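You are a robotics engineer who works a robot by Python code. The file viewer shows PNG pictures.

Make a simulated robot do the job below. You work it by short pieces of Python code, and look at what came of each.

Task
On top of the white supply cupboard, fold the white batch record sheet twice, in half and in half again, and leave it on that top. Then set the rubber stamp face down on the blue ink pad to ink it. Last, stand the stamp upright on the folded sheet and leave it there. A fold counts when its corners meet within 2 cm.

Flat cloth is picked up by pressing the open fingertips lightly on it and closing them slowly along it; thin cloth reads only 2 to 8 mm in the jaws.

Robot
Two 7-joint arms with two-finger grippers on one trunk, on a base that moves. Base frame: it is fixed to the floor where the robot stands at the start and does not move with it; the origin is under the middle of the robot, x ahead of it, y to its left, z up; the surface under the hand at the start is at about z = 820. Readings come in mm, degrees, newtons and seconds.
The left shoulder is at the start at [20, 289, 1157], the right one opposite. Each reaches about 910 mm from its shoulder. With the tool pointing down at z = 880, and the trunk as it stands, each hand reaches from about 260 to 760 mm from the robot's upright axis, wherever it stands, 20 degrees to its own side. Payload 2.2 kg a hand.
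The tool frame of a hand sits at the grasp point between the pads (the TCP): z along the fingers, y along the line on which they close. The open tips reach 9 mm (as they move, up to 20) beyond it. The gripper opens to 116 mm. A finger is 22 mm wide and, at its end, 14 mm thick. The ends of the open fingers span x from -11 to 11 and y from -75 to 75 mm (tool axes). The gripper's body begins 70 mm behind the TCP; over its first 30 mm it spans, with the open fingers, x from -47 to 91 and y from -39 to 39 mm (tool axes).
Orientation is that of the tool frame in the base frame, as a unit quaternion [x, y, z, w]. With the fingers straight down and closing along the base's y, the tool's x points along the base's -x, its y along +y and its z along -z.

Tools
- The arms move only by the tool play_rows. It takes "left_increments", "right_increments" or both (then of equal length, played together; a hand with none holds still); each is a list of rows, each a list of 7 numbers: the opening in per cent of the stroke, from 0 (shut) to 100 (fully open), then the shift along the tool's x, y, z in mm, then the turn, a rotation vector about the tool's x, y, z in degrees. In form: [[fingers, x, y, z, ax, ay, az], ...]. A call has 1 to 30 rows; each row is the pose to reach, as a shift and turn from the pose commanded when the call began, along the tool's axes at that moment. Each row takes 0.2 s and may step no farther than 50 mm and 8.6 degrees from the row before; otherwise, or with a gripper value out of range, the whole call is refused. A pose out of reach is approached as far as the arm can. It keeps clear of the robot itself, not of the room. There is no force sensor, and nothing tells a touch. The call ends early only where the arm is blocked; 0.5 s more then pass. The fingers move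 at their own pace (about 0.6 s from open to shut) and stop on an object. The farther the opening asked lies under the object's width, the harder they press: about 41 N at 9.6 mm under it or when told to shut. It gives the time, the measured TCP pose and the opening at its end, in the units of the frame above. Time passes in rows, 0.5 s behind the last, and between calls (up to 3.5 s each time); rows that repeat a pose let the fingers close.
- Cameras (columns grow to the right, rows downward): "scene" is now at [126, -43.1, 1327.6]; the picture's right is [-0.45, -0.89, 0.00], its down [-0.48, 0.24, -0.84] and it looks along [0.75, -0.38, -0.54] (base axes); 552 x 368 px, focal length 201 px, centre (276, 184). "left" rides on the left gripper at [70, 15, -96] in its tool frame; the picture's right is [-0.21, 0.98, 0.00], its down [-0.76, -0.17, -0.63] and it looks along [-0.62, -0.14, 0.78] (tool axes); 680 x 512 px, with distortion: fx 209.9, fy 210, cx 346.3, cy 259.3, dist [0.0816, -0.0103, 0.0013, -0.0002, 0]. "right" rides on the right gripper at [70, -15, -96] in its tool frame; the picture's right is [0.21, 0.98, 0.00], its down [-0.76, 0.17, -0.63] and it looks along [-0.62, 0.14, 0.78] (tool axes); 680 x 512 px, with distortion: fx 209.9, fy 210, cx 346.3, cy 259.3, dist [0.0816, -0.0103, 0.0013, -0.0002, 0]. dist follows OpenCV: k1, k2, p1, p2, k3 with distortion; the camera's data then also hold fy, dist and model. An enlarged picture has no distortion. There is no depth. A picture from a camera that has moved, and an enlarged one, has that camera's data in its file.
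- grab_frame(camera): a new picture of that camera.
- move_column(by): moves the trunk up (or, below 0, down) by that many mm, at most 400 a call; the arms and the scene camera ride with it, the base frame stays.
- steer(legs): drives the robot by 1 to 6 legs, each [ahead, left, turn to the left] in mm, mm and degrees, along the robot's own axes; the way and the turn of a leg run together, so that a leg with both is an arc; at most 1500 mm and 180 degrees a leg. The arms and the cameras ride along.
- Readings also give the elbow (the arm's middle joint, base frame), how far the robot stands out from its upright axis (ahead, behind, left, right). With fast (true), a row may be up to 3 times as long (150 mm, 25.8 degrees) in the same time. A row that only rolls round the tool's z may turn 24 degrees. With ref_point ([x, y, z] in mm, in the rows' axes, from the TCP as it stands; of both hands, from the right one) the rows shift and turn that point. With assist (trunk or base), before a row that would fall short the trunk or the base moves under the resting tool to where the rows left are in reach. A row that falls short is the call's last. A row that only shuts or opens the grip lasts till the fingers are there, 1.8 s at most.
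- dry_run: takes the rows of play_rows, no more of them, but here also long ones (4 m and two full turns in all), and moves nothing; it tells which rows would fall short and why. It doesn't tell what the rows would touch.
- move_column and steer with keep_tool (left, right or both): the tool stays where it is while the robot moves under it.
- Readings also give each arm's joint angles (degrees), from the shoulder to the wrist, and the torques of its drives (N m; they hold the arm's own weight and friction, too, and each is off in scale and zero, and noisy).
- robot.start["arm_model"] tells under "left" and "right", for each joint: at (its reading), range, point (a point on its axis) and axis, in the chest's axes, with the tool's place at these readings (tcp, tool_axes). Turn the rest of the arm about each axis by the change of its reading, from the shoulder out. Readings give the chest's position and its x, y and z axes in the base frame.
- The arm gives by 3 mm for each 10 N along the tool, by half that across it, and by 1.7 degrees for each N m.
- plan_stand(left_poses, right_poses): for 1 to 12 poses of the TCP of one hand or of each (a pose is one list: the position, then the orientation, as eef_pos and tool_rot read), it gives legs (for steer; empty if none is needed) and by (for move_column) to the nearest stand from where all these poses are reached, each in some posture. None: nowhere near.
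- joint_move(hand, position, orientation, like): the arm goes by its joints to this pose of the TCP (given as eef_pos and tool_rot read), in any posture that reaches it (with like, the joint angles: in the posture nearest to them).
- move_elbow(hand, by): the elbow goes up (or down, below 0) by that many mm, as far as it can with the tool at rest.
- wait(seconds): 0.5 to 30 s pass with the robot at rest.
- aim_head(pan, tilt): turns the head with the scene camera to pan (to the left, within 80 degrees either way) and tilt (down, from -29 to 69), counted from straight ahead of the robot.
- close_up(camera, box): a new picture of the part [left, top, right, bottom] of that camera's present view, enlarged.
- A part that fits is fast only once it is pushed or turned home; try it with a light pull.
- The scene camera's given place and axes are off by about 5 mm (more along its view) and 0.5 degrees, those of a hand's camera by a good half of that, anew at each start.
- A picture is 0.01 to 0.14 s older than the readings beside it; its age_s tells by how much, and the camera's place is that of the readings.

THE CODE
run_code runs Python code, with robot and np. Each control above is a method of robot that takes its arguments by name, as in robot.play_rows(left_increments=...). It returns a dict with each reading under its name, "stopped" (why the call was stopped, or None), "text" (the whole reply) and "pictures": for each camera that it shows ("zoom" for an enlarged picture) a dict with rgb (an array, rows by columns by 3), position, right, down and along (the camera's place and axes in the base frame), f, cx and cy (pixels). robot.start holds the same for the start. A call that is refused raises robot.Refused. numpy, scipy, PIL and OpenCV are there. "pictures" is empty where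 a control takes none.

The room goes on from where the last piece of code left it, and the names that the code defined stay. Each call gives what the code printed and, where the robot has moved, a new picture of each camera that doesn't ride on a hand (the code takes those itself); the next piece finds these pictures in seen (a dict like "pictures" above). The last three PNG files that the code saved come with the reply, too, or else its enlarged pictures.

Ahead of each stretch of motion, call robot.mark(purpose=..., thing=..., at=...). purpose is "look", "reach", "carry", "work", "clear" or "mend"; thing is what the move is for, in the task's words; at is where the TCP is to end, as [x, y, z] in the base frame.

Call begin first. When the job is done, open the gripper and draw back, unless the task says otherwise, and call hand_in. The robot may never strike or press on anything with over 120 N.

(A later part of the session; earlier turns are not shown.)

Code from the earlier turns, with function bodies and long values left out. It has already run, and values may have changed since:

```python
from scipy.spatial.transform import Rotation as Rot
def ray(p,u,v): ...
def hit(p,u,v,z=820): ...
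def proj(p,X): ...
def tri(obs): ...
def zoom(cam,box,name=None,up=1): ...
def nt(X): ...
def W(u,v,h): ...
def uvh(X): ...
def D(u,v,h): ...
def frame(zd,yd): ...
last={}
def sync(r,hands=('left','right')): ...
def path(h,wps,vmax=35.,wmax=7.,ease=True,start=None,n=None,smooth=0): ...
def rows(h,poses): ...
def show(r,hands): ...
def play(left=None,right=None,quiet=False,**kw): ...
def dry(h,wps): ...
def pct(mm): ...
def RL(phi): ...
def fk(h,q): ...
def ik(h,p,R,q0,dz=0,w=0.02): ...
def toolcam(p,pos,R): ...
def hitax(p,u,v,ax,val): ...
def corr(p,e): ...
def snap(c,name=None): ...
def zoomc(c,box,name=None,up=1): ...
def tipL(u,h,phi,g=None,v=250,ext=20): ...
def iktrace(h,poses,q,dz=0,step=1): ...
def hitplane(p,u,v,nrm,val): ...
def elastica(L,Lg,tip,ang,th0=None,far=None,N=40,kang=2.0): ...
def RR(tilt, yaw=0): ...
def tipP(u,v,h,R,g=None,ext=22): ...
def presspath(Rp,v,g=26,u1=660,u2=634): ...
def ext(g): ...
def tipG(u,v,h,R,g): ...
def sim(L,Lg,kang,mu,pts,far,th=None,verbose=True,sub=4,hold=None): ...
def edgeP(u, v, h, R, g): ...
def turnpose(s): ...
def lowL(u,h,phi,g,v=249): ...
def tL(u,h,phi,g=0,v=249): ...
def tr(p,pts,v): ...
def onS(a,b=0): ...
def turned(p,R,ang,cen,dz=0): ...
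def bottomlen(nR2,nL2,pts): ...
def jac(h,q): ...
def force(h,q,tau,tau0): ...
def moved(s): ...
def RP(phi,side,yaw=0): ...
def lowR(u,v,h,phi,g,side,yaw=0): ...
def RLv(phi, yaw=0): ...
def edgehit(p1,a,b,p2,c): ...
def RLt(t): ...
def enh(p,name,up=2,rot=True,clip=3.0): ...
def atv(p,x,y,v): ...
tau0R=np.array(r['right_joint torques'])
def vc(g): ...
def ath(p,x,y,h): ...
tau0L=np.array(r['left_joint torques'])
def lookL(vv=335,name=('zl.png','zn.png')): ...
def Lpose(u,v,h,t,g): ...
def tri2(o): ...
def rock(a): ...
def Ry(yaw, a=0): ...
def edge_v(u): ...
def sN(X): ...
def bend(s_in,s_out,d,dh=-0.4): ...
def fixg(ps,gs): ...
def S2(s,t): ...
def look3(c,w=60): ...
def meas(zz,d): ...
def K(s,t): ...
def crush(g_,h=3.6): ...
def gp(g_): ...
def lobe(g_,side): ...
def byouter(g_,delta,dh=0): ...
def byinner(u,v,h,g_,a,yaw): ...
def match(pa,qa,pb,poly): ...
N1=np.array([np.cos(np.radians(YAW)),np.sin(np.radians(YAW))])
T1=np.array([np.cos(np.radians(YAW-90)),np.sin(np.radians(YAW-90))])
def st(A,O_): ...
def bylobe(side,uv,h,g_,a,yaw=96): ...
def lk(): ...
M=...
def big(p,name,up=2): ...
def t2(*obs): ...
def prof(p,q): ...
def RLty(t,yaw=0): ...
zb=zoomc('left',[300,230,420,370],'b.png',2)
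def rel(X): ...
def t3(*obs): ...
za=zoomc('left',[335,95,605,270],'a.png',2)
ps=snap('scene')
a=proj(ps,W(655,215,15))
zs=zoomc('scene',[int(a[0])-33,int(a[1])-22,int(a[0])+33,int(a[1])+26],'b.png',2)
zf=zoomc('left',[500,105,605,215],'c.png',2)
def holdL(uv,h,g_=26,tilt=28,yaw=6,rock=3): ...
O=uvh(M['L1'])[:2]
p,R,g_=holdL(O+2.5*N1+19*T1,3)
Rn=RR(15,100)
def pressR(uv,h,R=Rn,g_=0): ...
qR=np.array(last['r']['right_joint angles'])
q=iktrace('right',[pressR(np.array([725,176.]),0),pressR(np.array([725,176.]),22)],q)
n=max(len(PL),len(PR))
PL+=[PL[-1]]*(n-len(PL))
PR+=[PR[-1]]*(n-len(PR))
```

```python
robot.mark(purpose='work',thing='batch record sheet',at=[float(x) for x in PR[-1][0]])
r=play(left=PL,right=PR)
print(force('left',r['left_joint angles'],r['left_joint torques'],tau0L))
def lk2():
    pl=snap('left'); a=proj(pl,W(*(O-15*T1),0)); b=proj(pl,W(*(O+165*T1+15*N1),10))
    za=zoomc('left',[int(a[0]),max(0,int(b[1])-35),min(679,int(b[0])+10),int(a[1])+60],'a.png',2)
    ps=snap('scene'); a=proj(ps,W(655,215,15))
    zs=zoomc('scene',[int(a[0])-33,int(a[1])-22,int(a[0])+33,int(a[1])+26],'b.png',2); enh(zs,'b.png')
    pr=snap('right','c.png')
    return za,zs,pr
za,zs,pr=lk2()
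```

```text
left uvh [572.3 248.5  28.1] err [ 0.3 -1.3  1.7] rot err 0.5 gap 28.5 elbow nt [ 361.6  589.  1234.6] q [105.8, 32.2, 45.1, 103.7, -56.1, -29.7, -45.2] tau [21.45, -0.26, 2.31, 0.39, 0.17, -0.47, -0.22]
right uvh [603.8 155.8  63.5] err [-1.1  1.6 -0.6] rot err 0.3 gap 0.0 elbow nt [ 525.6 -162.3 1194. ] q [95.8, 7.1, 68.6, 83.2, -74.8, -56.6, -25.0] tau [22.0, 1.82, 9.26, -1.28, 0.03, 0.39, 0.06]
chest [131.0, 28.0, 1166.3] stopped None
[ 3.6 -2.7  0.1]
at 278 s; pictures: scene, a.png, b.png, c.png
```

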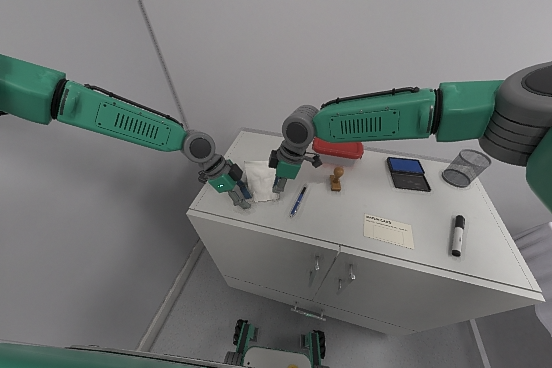

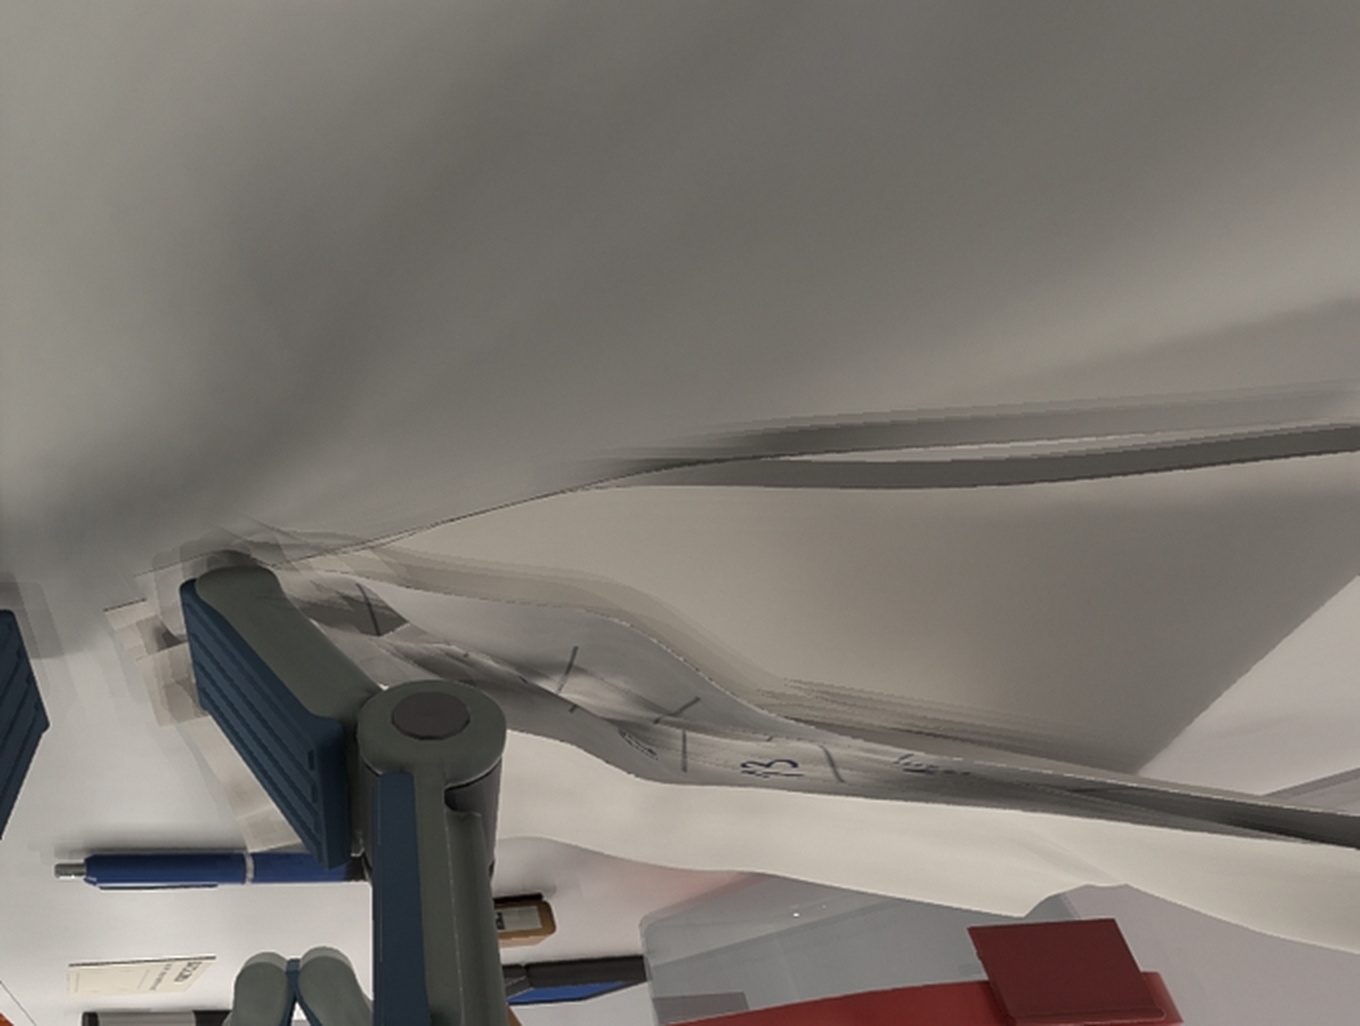

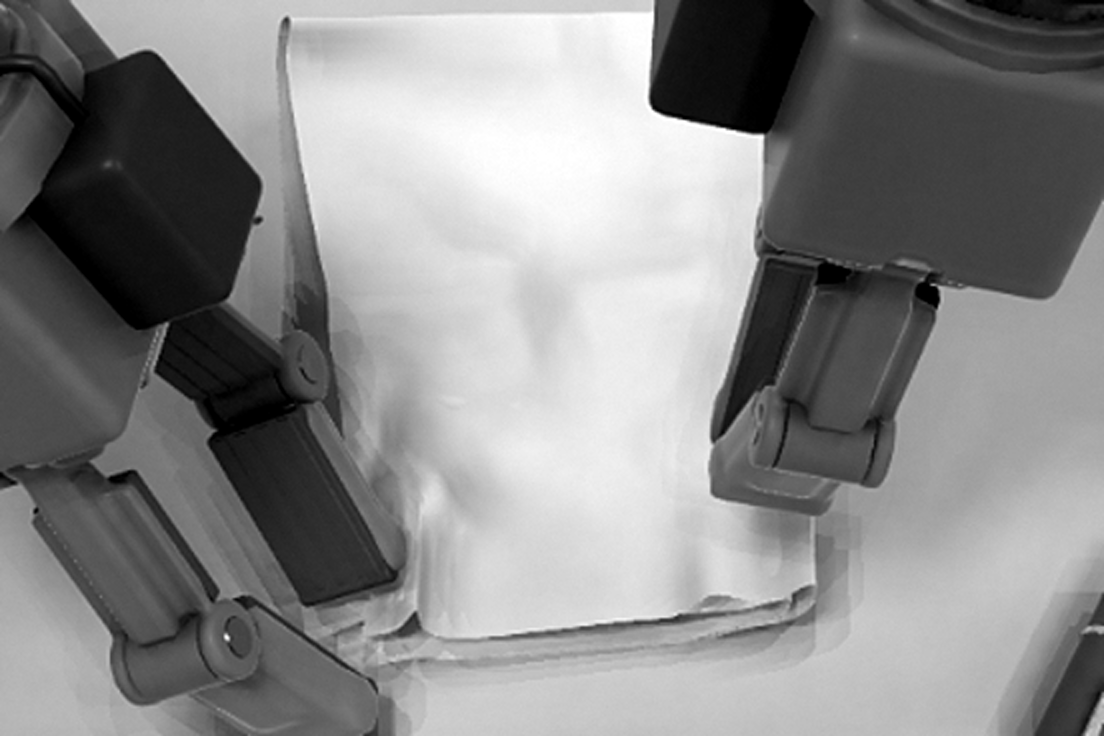

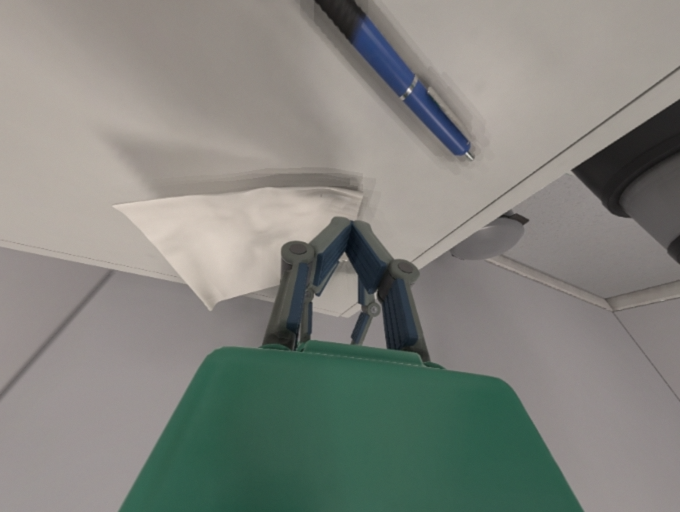

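```python
zr=zoomc('right',[95,140,385,330],'c.png',2)
ps=snap('scene'); a=proj(ps,W(665,215,25))
zs=zoomc('scene',[int(a[0])-39,int(a[1])-28,int(a[0])+39,int(a[1])+24],'b.png',2); enh(zs,'b.png')
pl=snap('left','l.png')
```

```text
at 278 s; pictures: c.png, b.png, l.png
```

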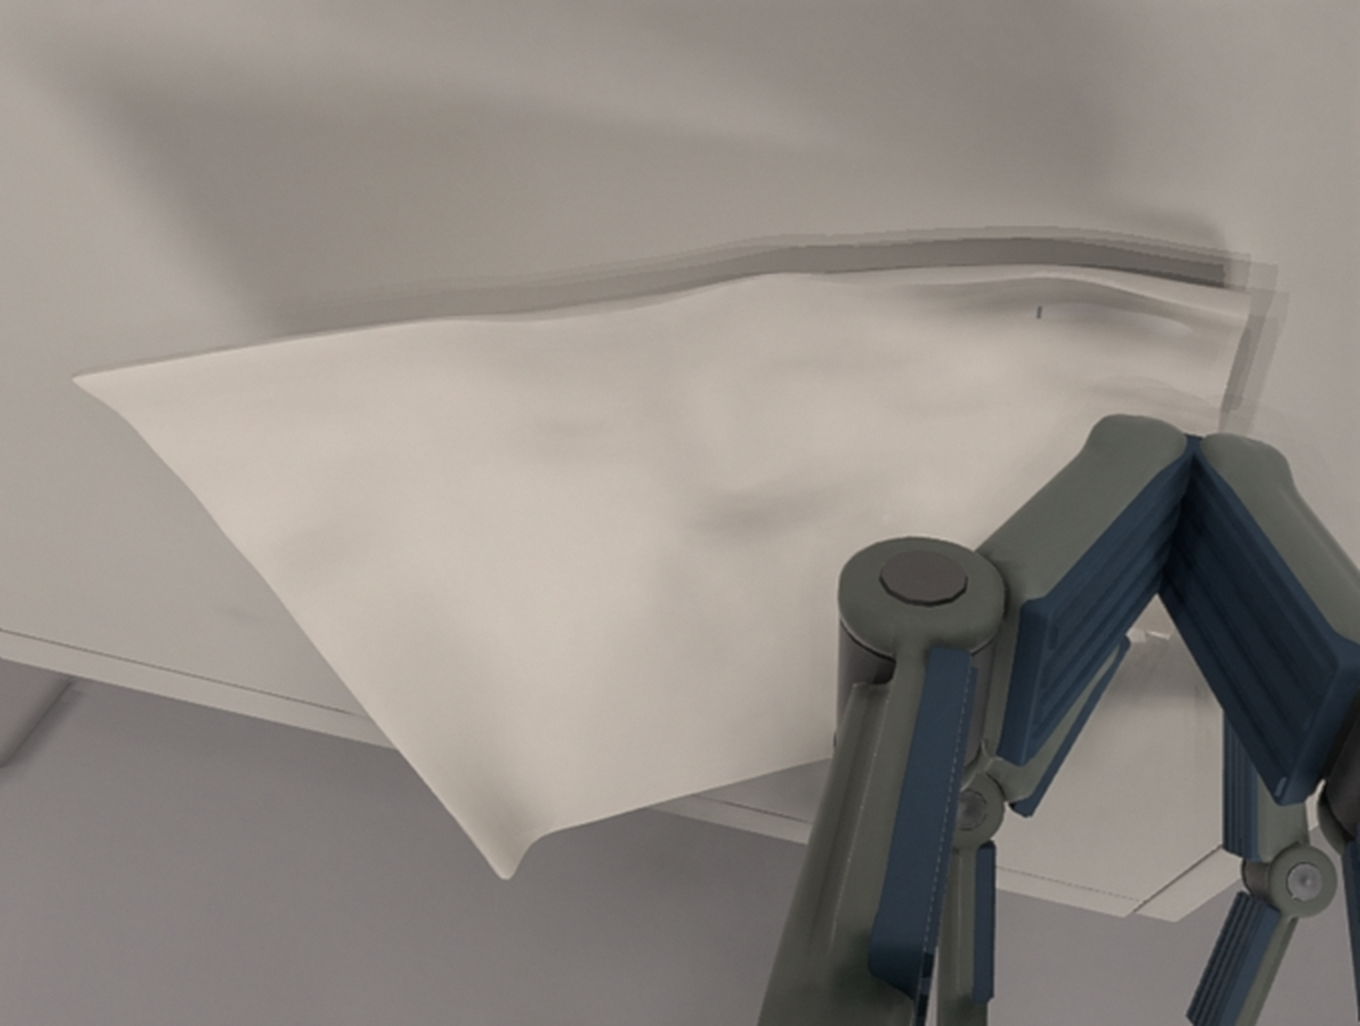

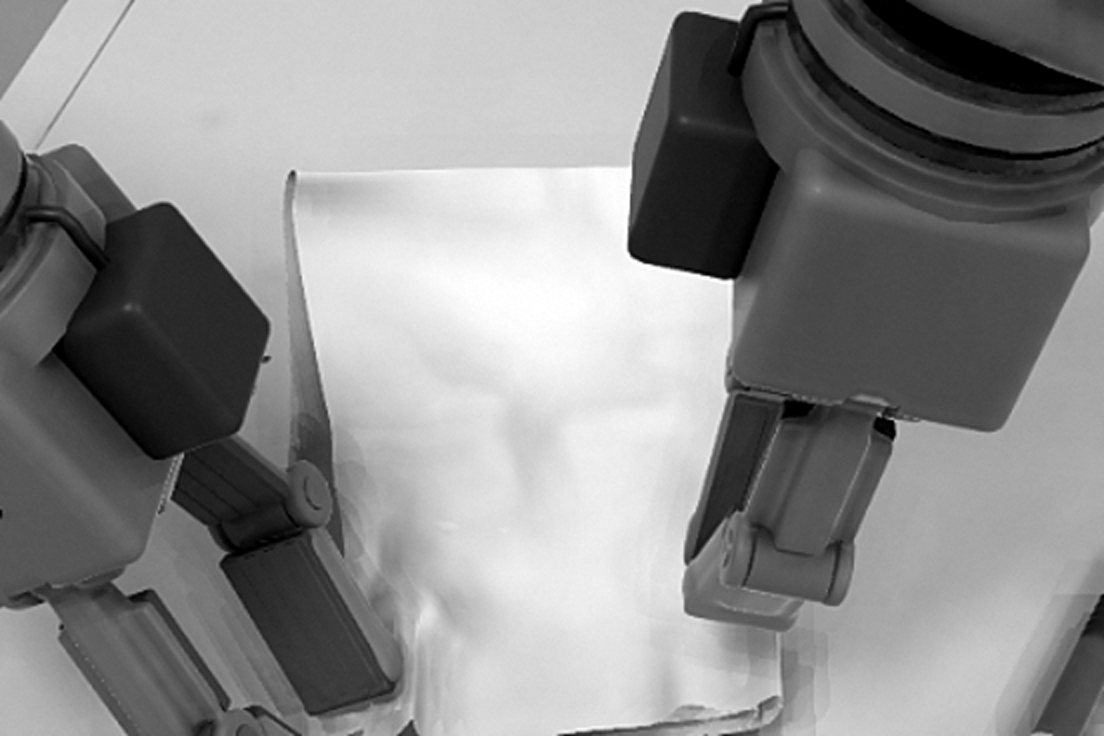

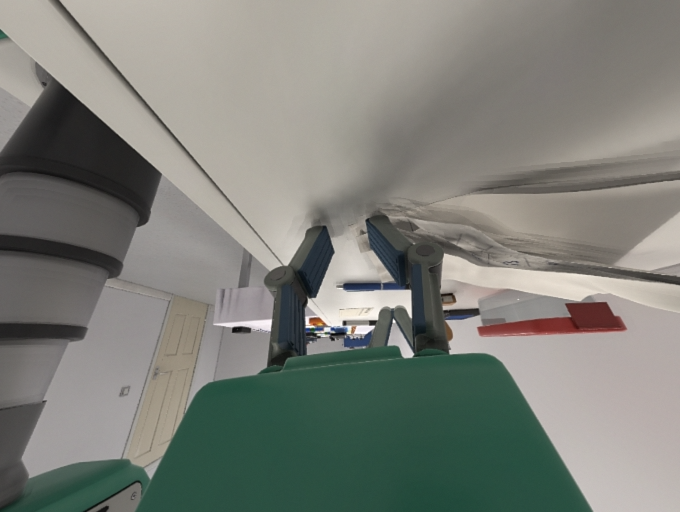

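```python
print('near',t2((zr,(1249,292)),(zs,(778,698))))
print('far',t2((zr,(73,379)),(za,(1025,916))))
print('far open',t2((zr,(506,879)),(zs,(293,171))))
polyL=[(505,838),(560,843),(640,866),(740,876),(880,895),(1025,916)]
for q in [(1050,266),(900,272),(770,274),(650,305),(450,319),(250,348)]:
    b=match(zr,q,za,polyL); print(q,uvh(b[1]),round(b[0],1))
```

```text
near (array([598.7, 149.5,  14.2]), [1.6, 1.6])
far (array([728.5, 190.3,  50.1]), [0.9, 0.9])
far open (array([683.9, 279. ,  70.3]), [0.5, 0.5])
(1050, 266) [639.2 158.4  18.7] 29.8
(900, 272) [648.4 162.9  19.8] 9.6
(770, 274) [659.6 165.5  22.8] 0.0
(650, 305) [672.5 171.1  29.7] 0.4
(450, 319) [693.1 176.9  36.5] 0.8
(250, 348) [713.1 184.7  43.8] 0.2
at 278 s; pictures: none, as the robot has not moved
```

```python
NA=np.array([598,149.5]); NB=np.array([734,181.]); dn=(NB-NA)/np.linalg.norm(NB-NA); nn=np.array([-dn[1],dn[0]])
offR=np.array([1.0,-1.5])
def NP(d,e=1.0): return NA+d*dn+e*nn+offR
PR=[pressR(NP(10),h) for h in (38,27,15,5,-1.5,-1.5)]
r=play(right=PR)
print(force('right',r['right_joint angles'],r['right_joint torques'],tau0R))
zr=zoomc('right',[100,150,400,300],'c.png',2)
zr2=zoomc('right',[290,185,390,255],'a.png',2)
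ps=snap('scene'); a=proj(ps,W(605,165,10))
zs=zoomc('scene',[int(a[0])-22,int(a[1])-14,int(a[0])+14,int(a[1])+10],'b.png',2); enh(zs,'b.png')
```

```text
right uvh [606.5 159.   26.3] err [-0.9  1.6  8.7] rot err 0.2 gap 0.0 elbow nt [ 525.6 -152.1 1171.6] q [92.7, 5.1, 65.8, 79.8, -75.8, -53.2, -26.4] tau [16.18, 0.12, 3.09, -1.42, -0.37, 0.4, 0.08]
chest [128.2, 28.2, 1166.5] stopped None
[-0.3 -4.8 15.4]
at 280 s; pictures: scene, c.png, a.png, b.png
```

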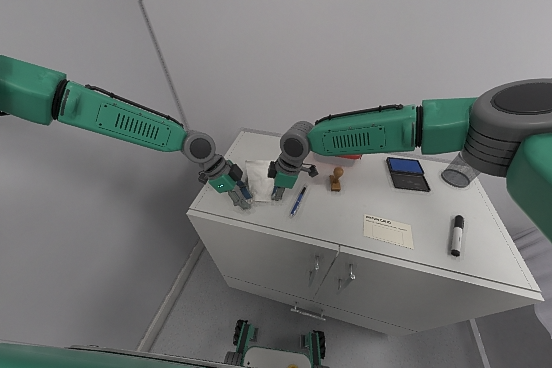

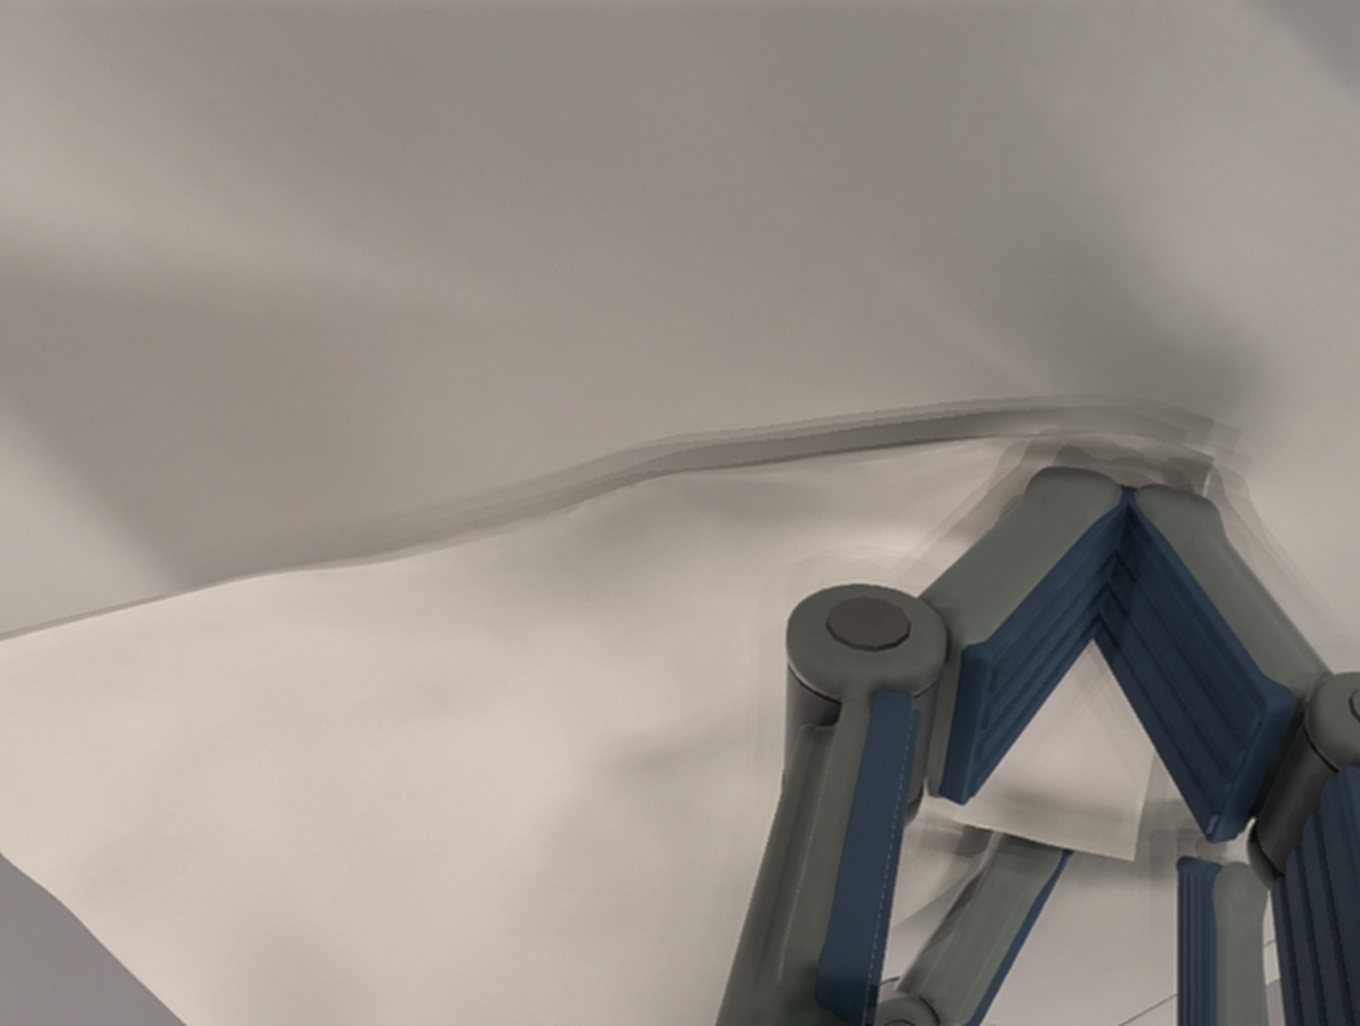

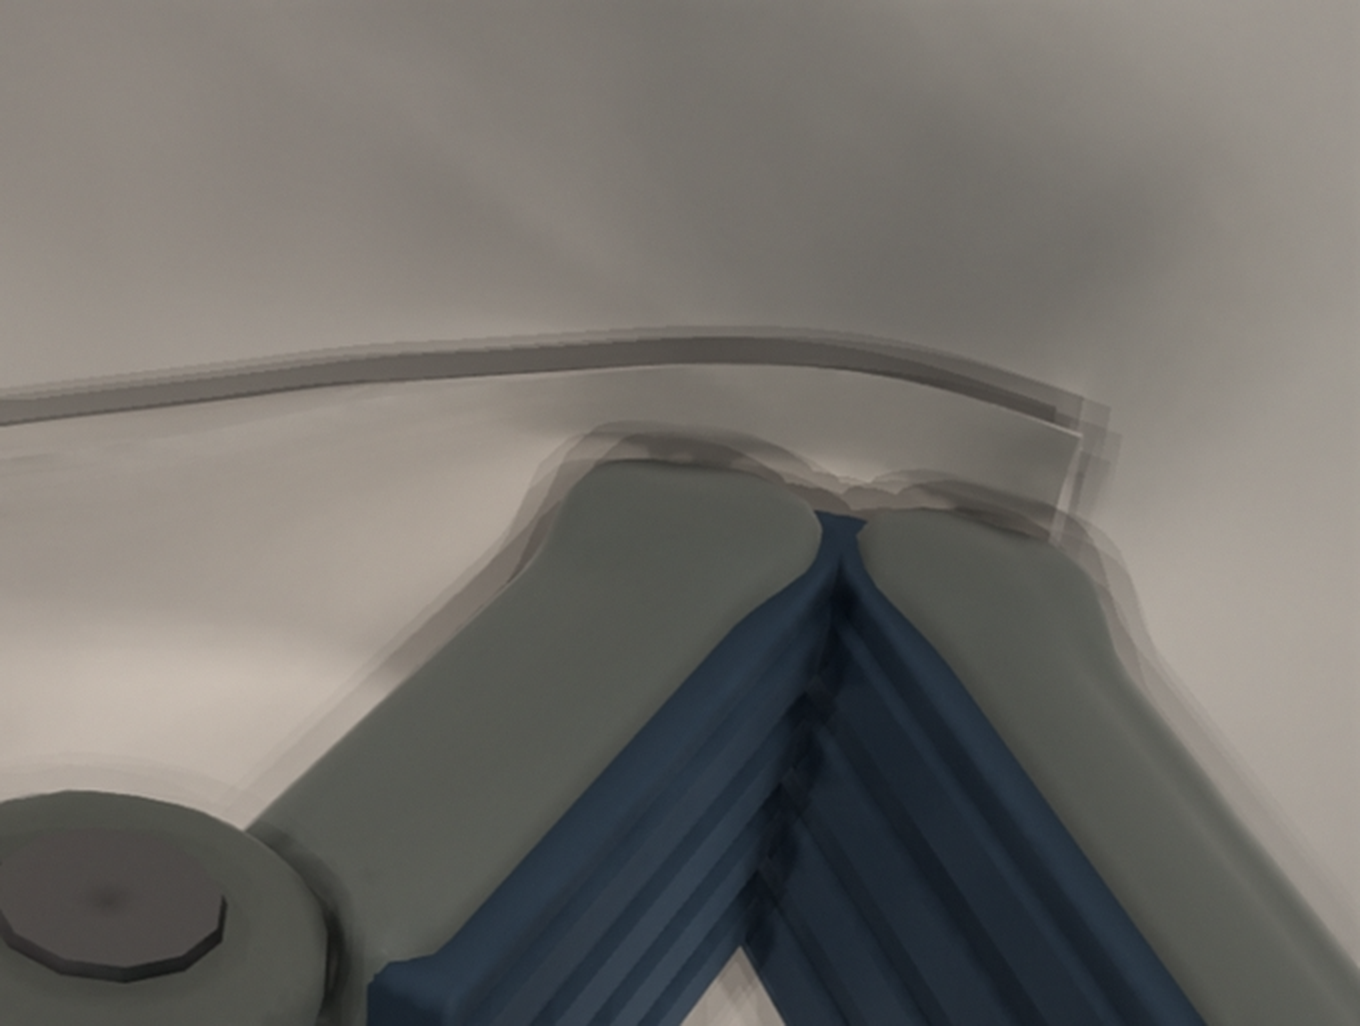

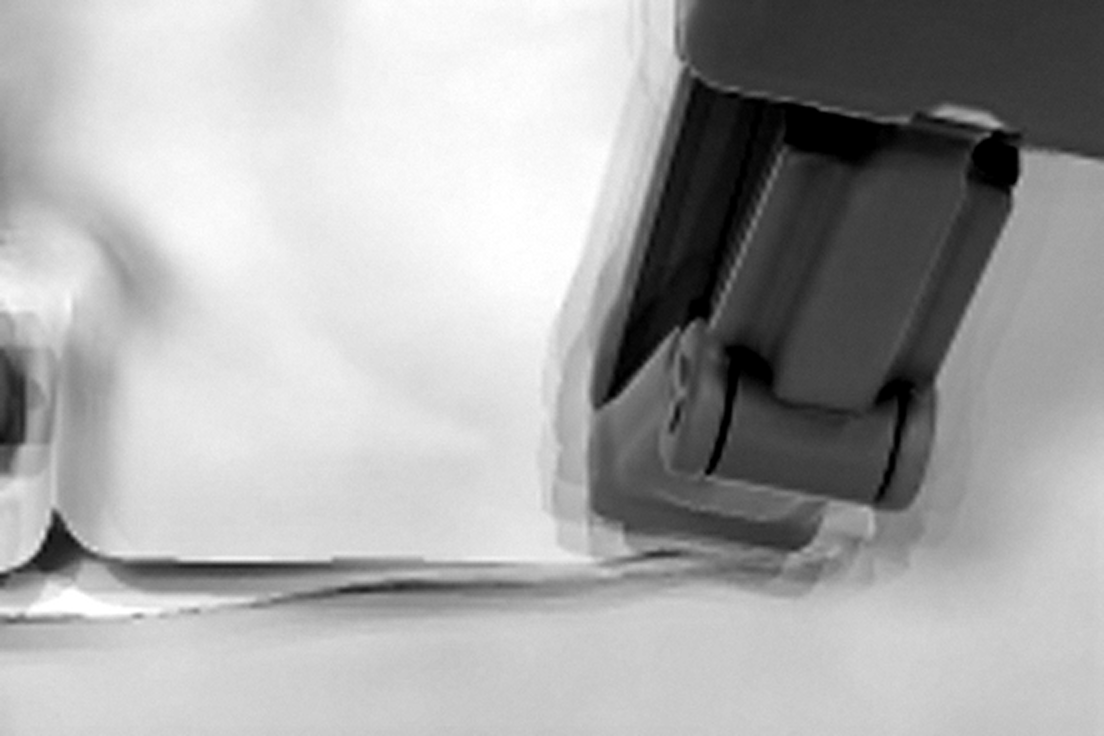

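```python
for q in [(1080,435),(900,378),(700,365),(300,390),(0,425)]:
    A=ath(zr2,q[0]/2,q[1]/2,5); print(A,'d,e',np.round([(A[:2]-NA)@dn,(A[:2]-NA)@nn],1))
def raisedH(d): return np.interp(d,[0,30,63,98,137],[14,15,23,37,50])
def raisedE(d): return np.interp(d,[0,63,98,137],[0,1.5,5,10])
def press_seq(d0,ds,e=-3.,hp=1.5):
    out=[]; dp=d0
    for d in ds:
        H=raisedH(d+10)+12; Hp=raisedH(dp+10)+8
        s=[pressR(NP(dp,e+raisedE(dp)*.3),Hp*.55),pressR(NP(dp+3,e+raisedE(dp)),Hp+3),pressR(NP(d-3,e+raisedE(d)),H+2),pressR(NP(d-1,e+raisedE(d)),H-6)]
        n=int(np.ceil((H-6-hp)/13))
        for k in range(1,n+1):
            f=k/n; s.append(pressR(NP(d,e+raisedE(d)*(1-f)),(H-6)*(1-f)+hp*f))
        s.append(s[-1]); out+=s; dp=d
    return out
PR=press_seq(10,[34,58]); print(len(PR))
r=play(right=PR)
print(force('right',r['right_joint angles'],r['right_joint torques'],tau0R))
zr=zoomc('right',[130,150,470,300],'c.png',2)
zr2=zoomc('right',[290,185,390,255],'a.png',2)
pl=snap('left','l.png')
```

```text
[600.8 145.3   5. ] d,e [ 1.8 -4.8]
[609.2 145.6   5. ] d,e [10.  -6.3]
[617.2 148.5   5. ] d,e [18.5 -5.3]
[632.5 157.1   5. ] d,e [35.4 -0.3]
[644.3 164.8   5. ] d,e [48.5  4.4]
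15
right uvh [654.9 166.3  25.4] err [-0.2  1.9  4.8] rot err 0.2 gap 0.0 elbow nt [ 521.6 -132.6 1157.1] q [90.0, 2.0, 68.0, 66.7, -71.7, -57.2, -36.6] tau [20.37, -0.49, 5.55, -0.89, 0.07, 0.18, 0.05]
chest [129.6, 28.4, 1166.9] stopped None
[ 2.1 -2.5  5.8]
at 283 s; pictures: scene, c.png, a.png, l.png
```

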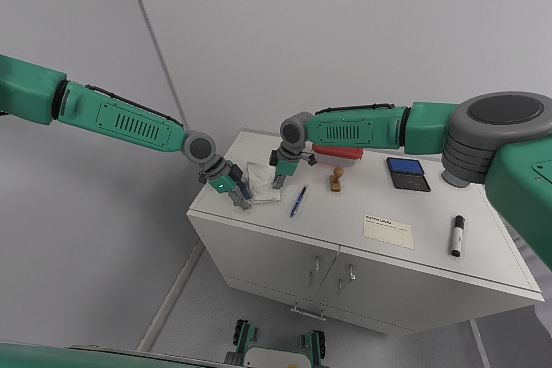

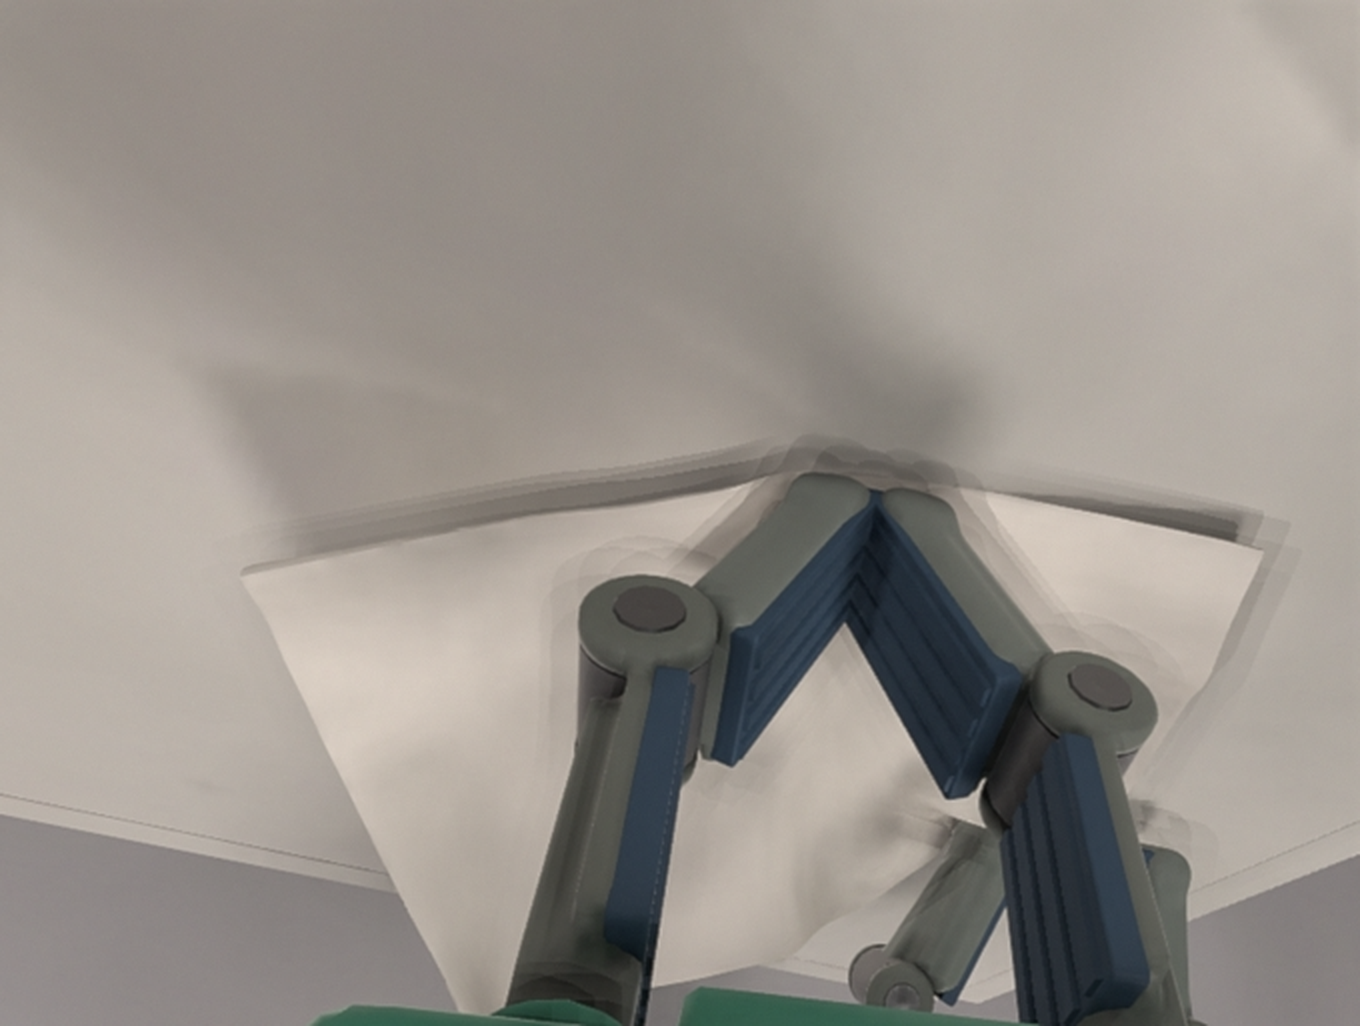

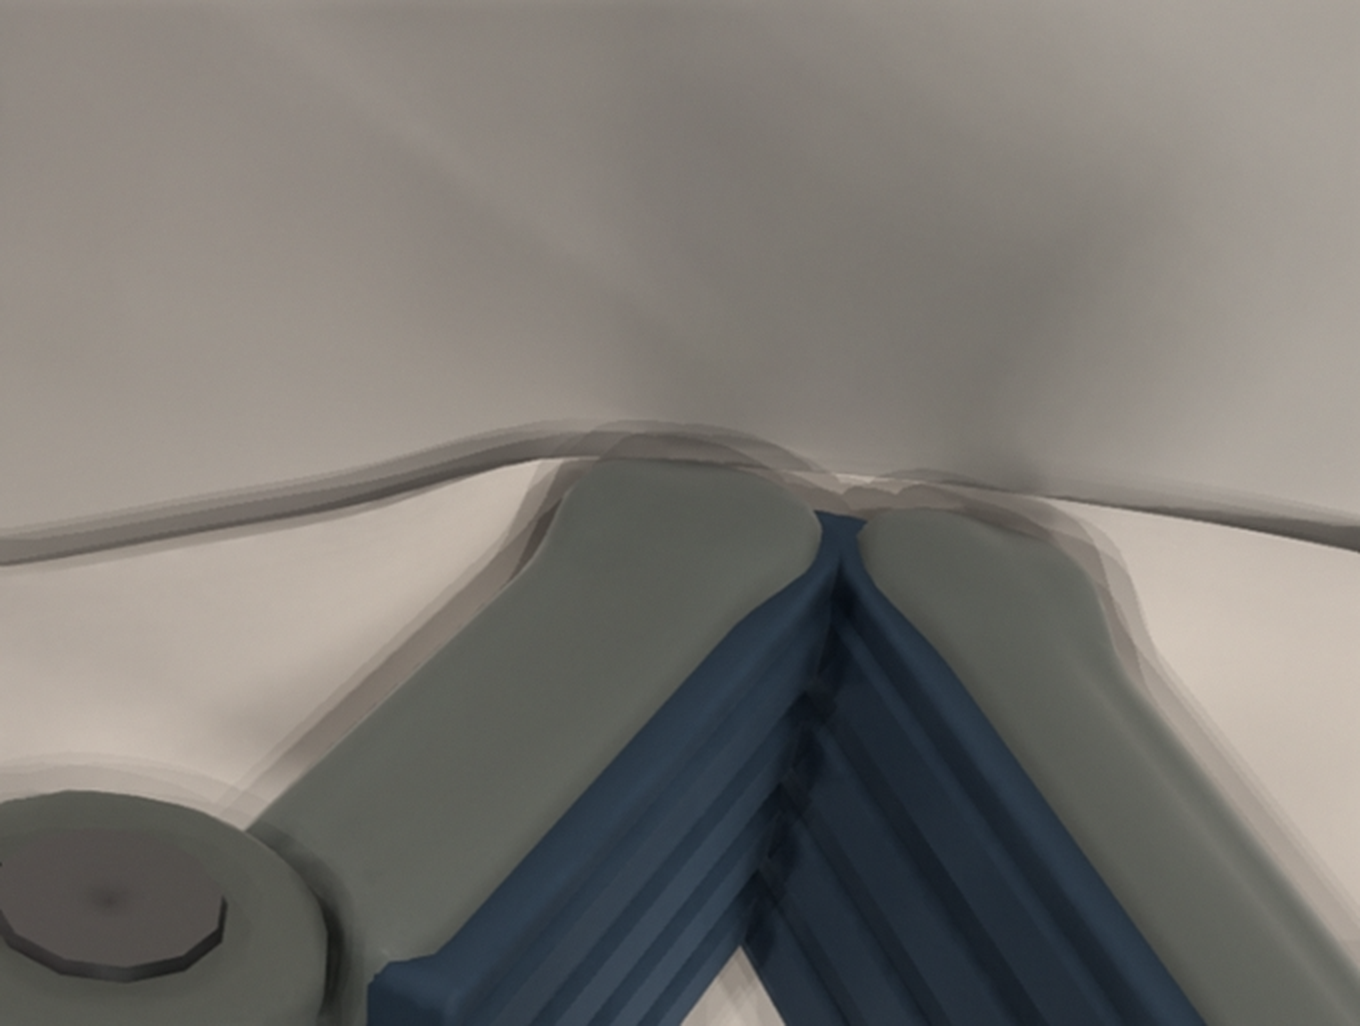

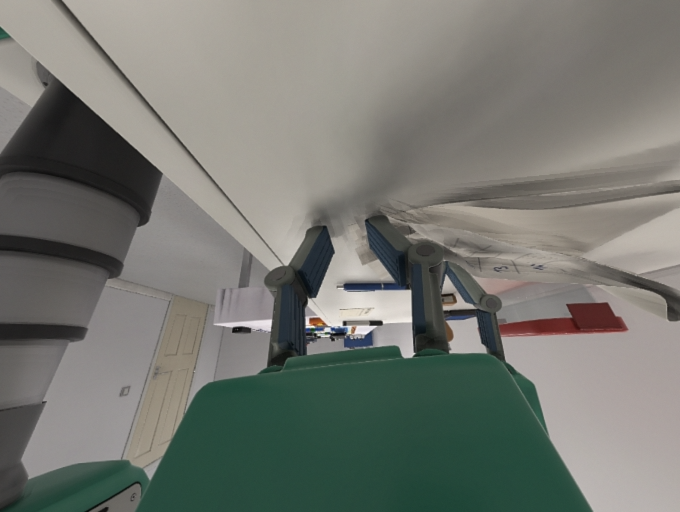

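```python
za=zoomc('left',[440,170,679,340],'a.png',2)
ps=snap('scene'); a=proj(ps,W(665,215,25))
zs=zoomc('scene',[int(a[0])-39,int(a[1])-28,int(a[0])+39,int(a[1])+24],'b.png',2); enh(zs,'b.png')
for h in (20,30,40,50): 
    A=ath(zr,243/2,572/2,h); print(A,np.round([(A[:2]-NA)@dn,(A[:2]-NA)@nn],1))
```

```text
[737.2 201.   20. ] [147.2  18.8]
[730.9 185.4  30. ] [137.5   5. ]
[724.5 169.8  40. ] [127.9  -8.8]
[718.2 154.2  50. ] [118.2 -22.5]
at 283 s; pictures: a.png, b.png
```

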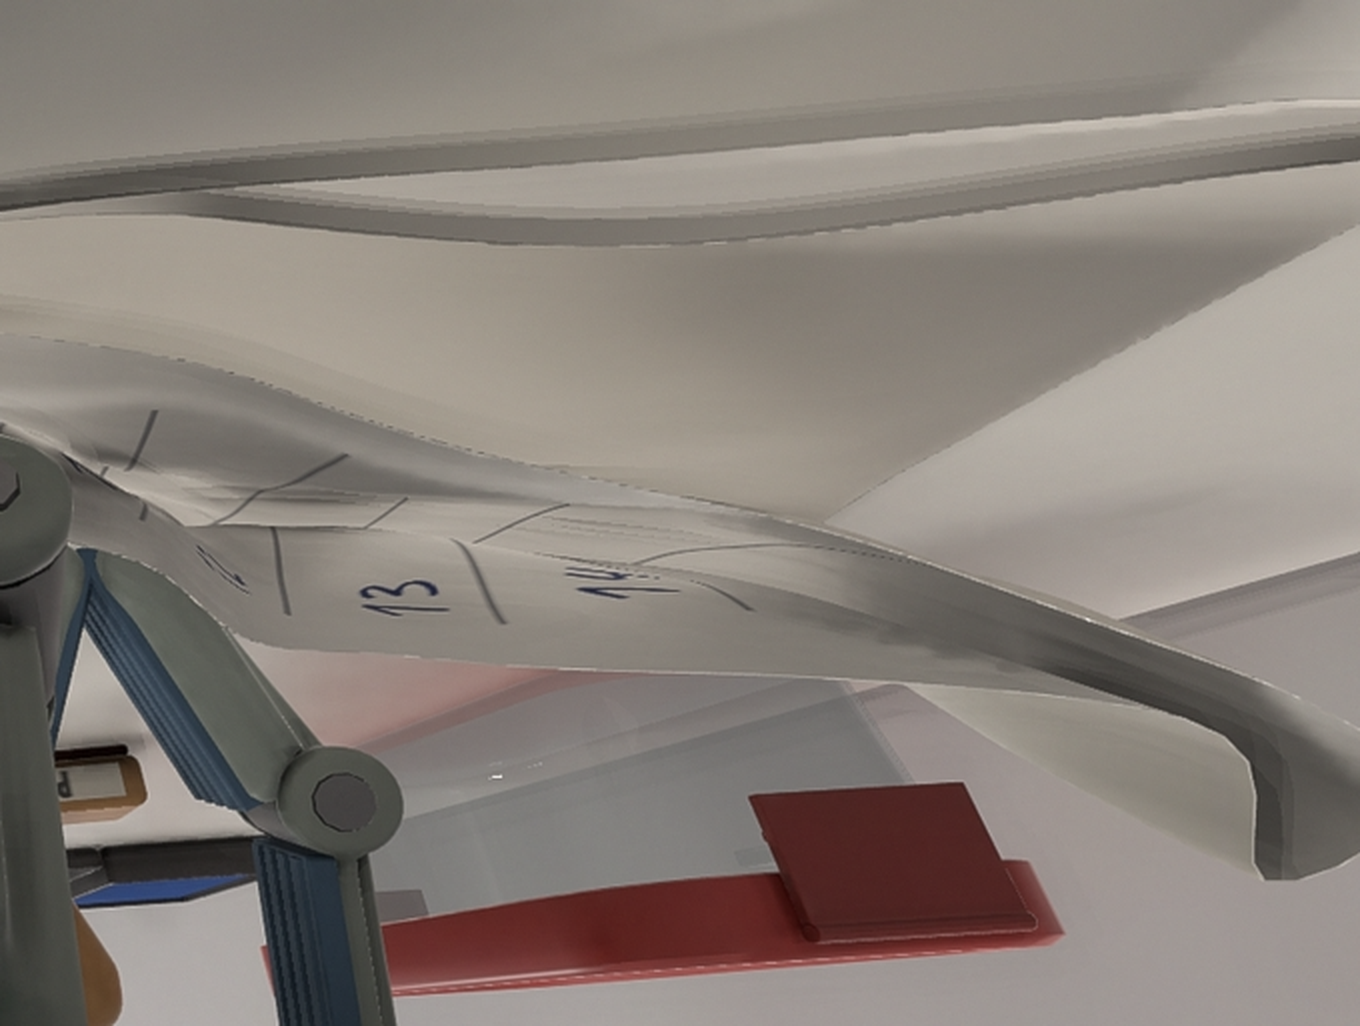

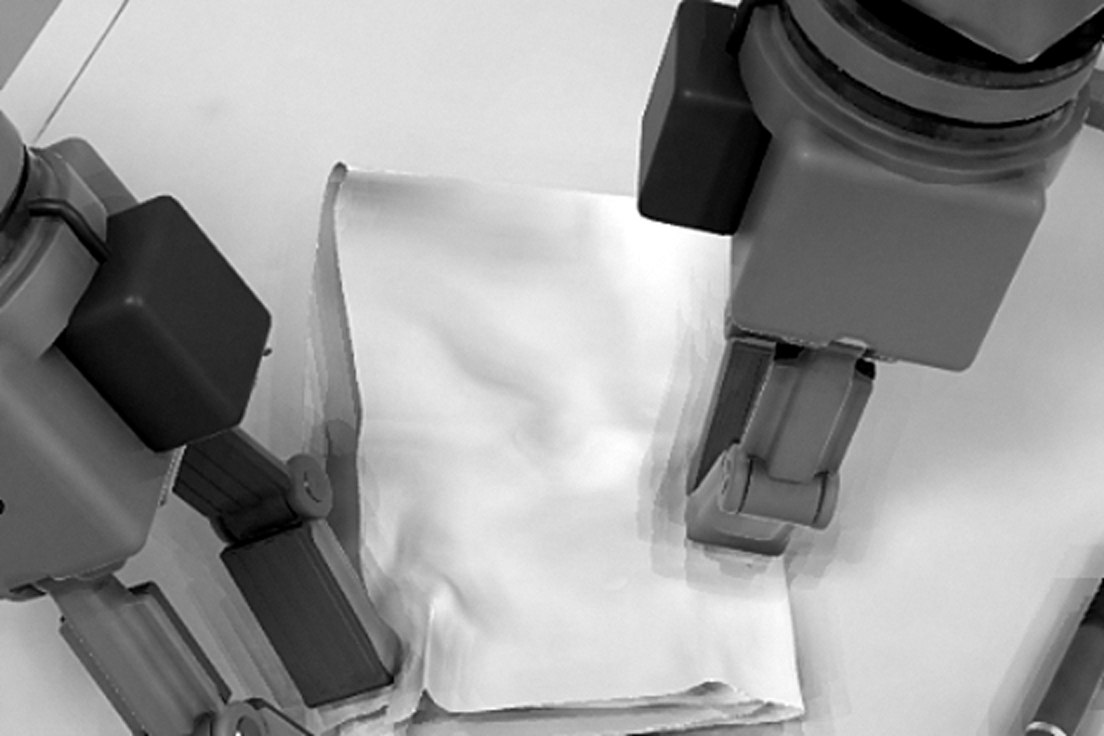

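```python
PR=press_seq(58,[82,106,128],e=-2.,hp=-0.5); print(len(PR))
print(robot.dry_run(right_increments=rows('right',PR[:30]))['text'])
robot.mark(purpose='work',thing='batch record sheet',at=[float(x) for x in PR[-1][0]])
r=play(right=PR)
print(force('right',r['right_joint angles'],r['right_joint torques'],tau0R))
zr=zoomc('right',[250,170,590,340],'c.png',2)
za=zoomc('left',[440,150,679,330],'a.png',2)
ps=snap('scene'); a=proj(ps,W(655,215,15))
zs=zoomc('scene',[int(a[0])-39,int(a[1])-26,int(a[0])+39,int(a[1])+26],'b.png',2); enh(zs,'b.png')
```

```text
28
every row is in reach
right uvh [723.  183.5  25.1] err [-0.1  2.3  6.5] rot err 0.0 gap 0.0 elbow nt [ 494.8  -60.2 1126.8] q [84.9, -9.6, 70.8, 35.7, -65.2, -66.0, -55.2] tau [19.13, 1.02, 2.22, -2.3, -0.66, 0.52, -0.01]
chest [129.2, 28.3, 1164.9] stopped None
[-2.3 -1.9 11.3]
at 288 s; pictures: scene, c.png, a.png, b.png
```

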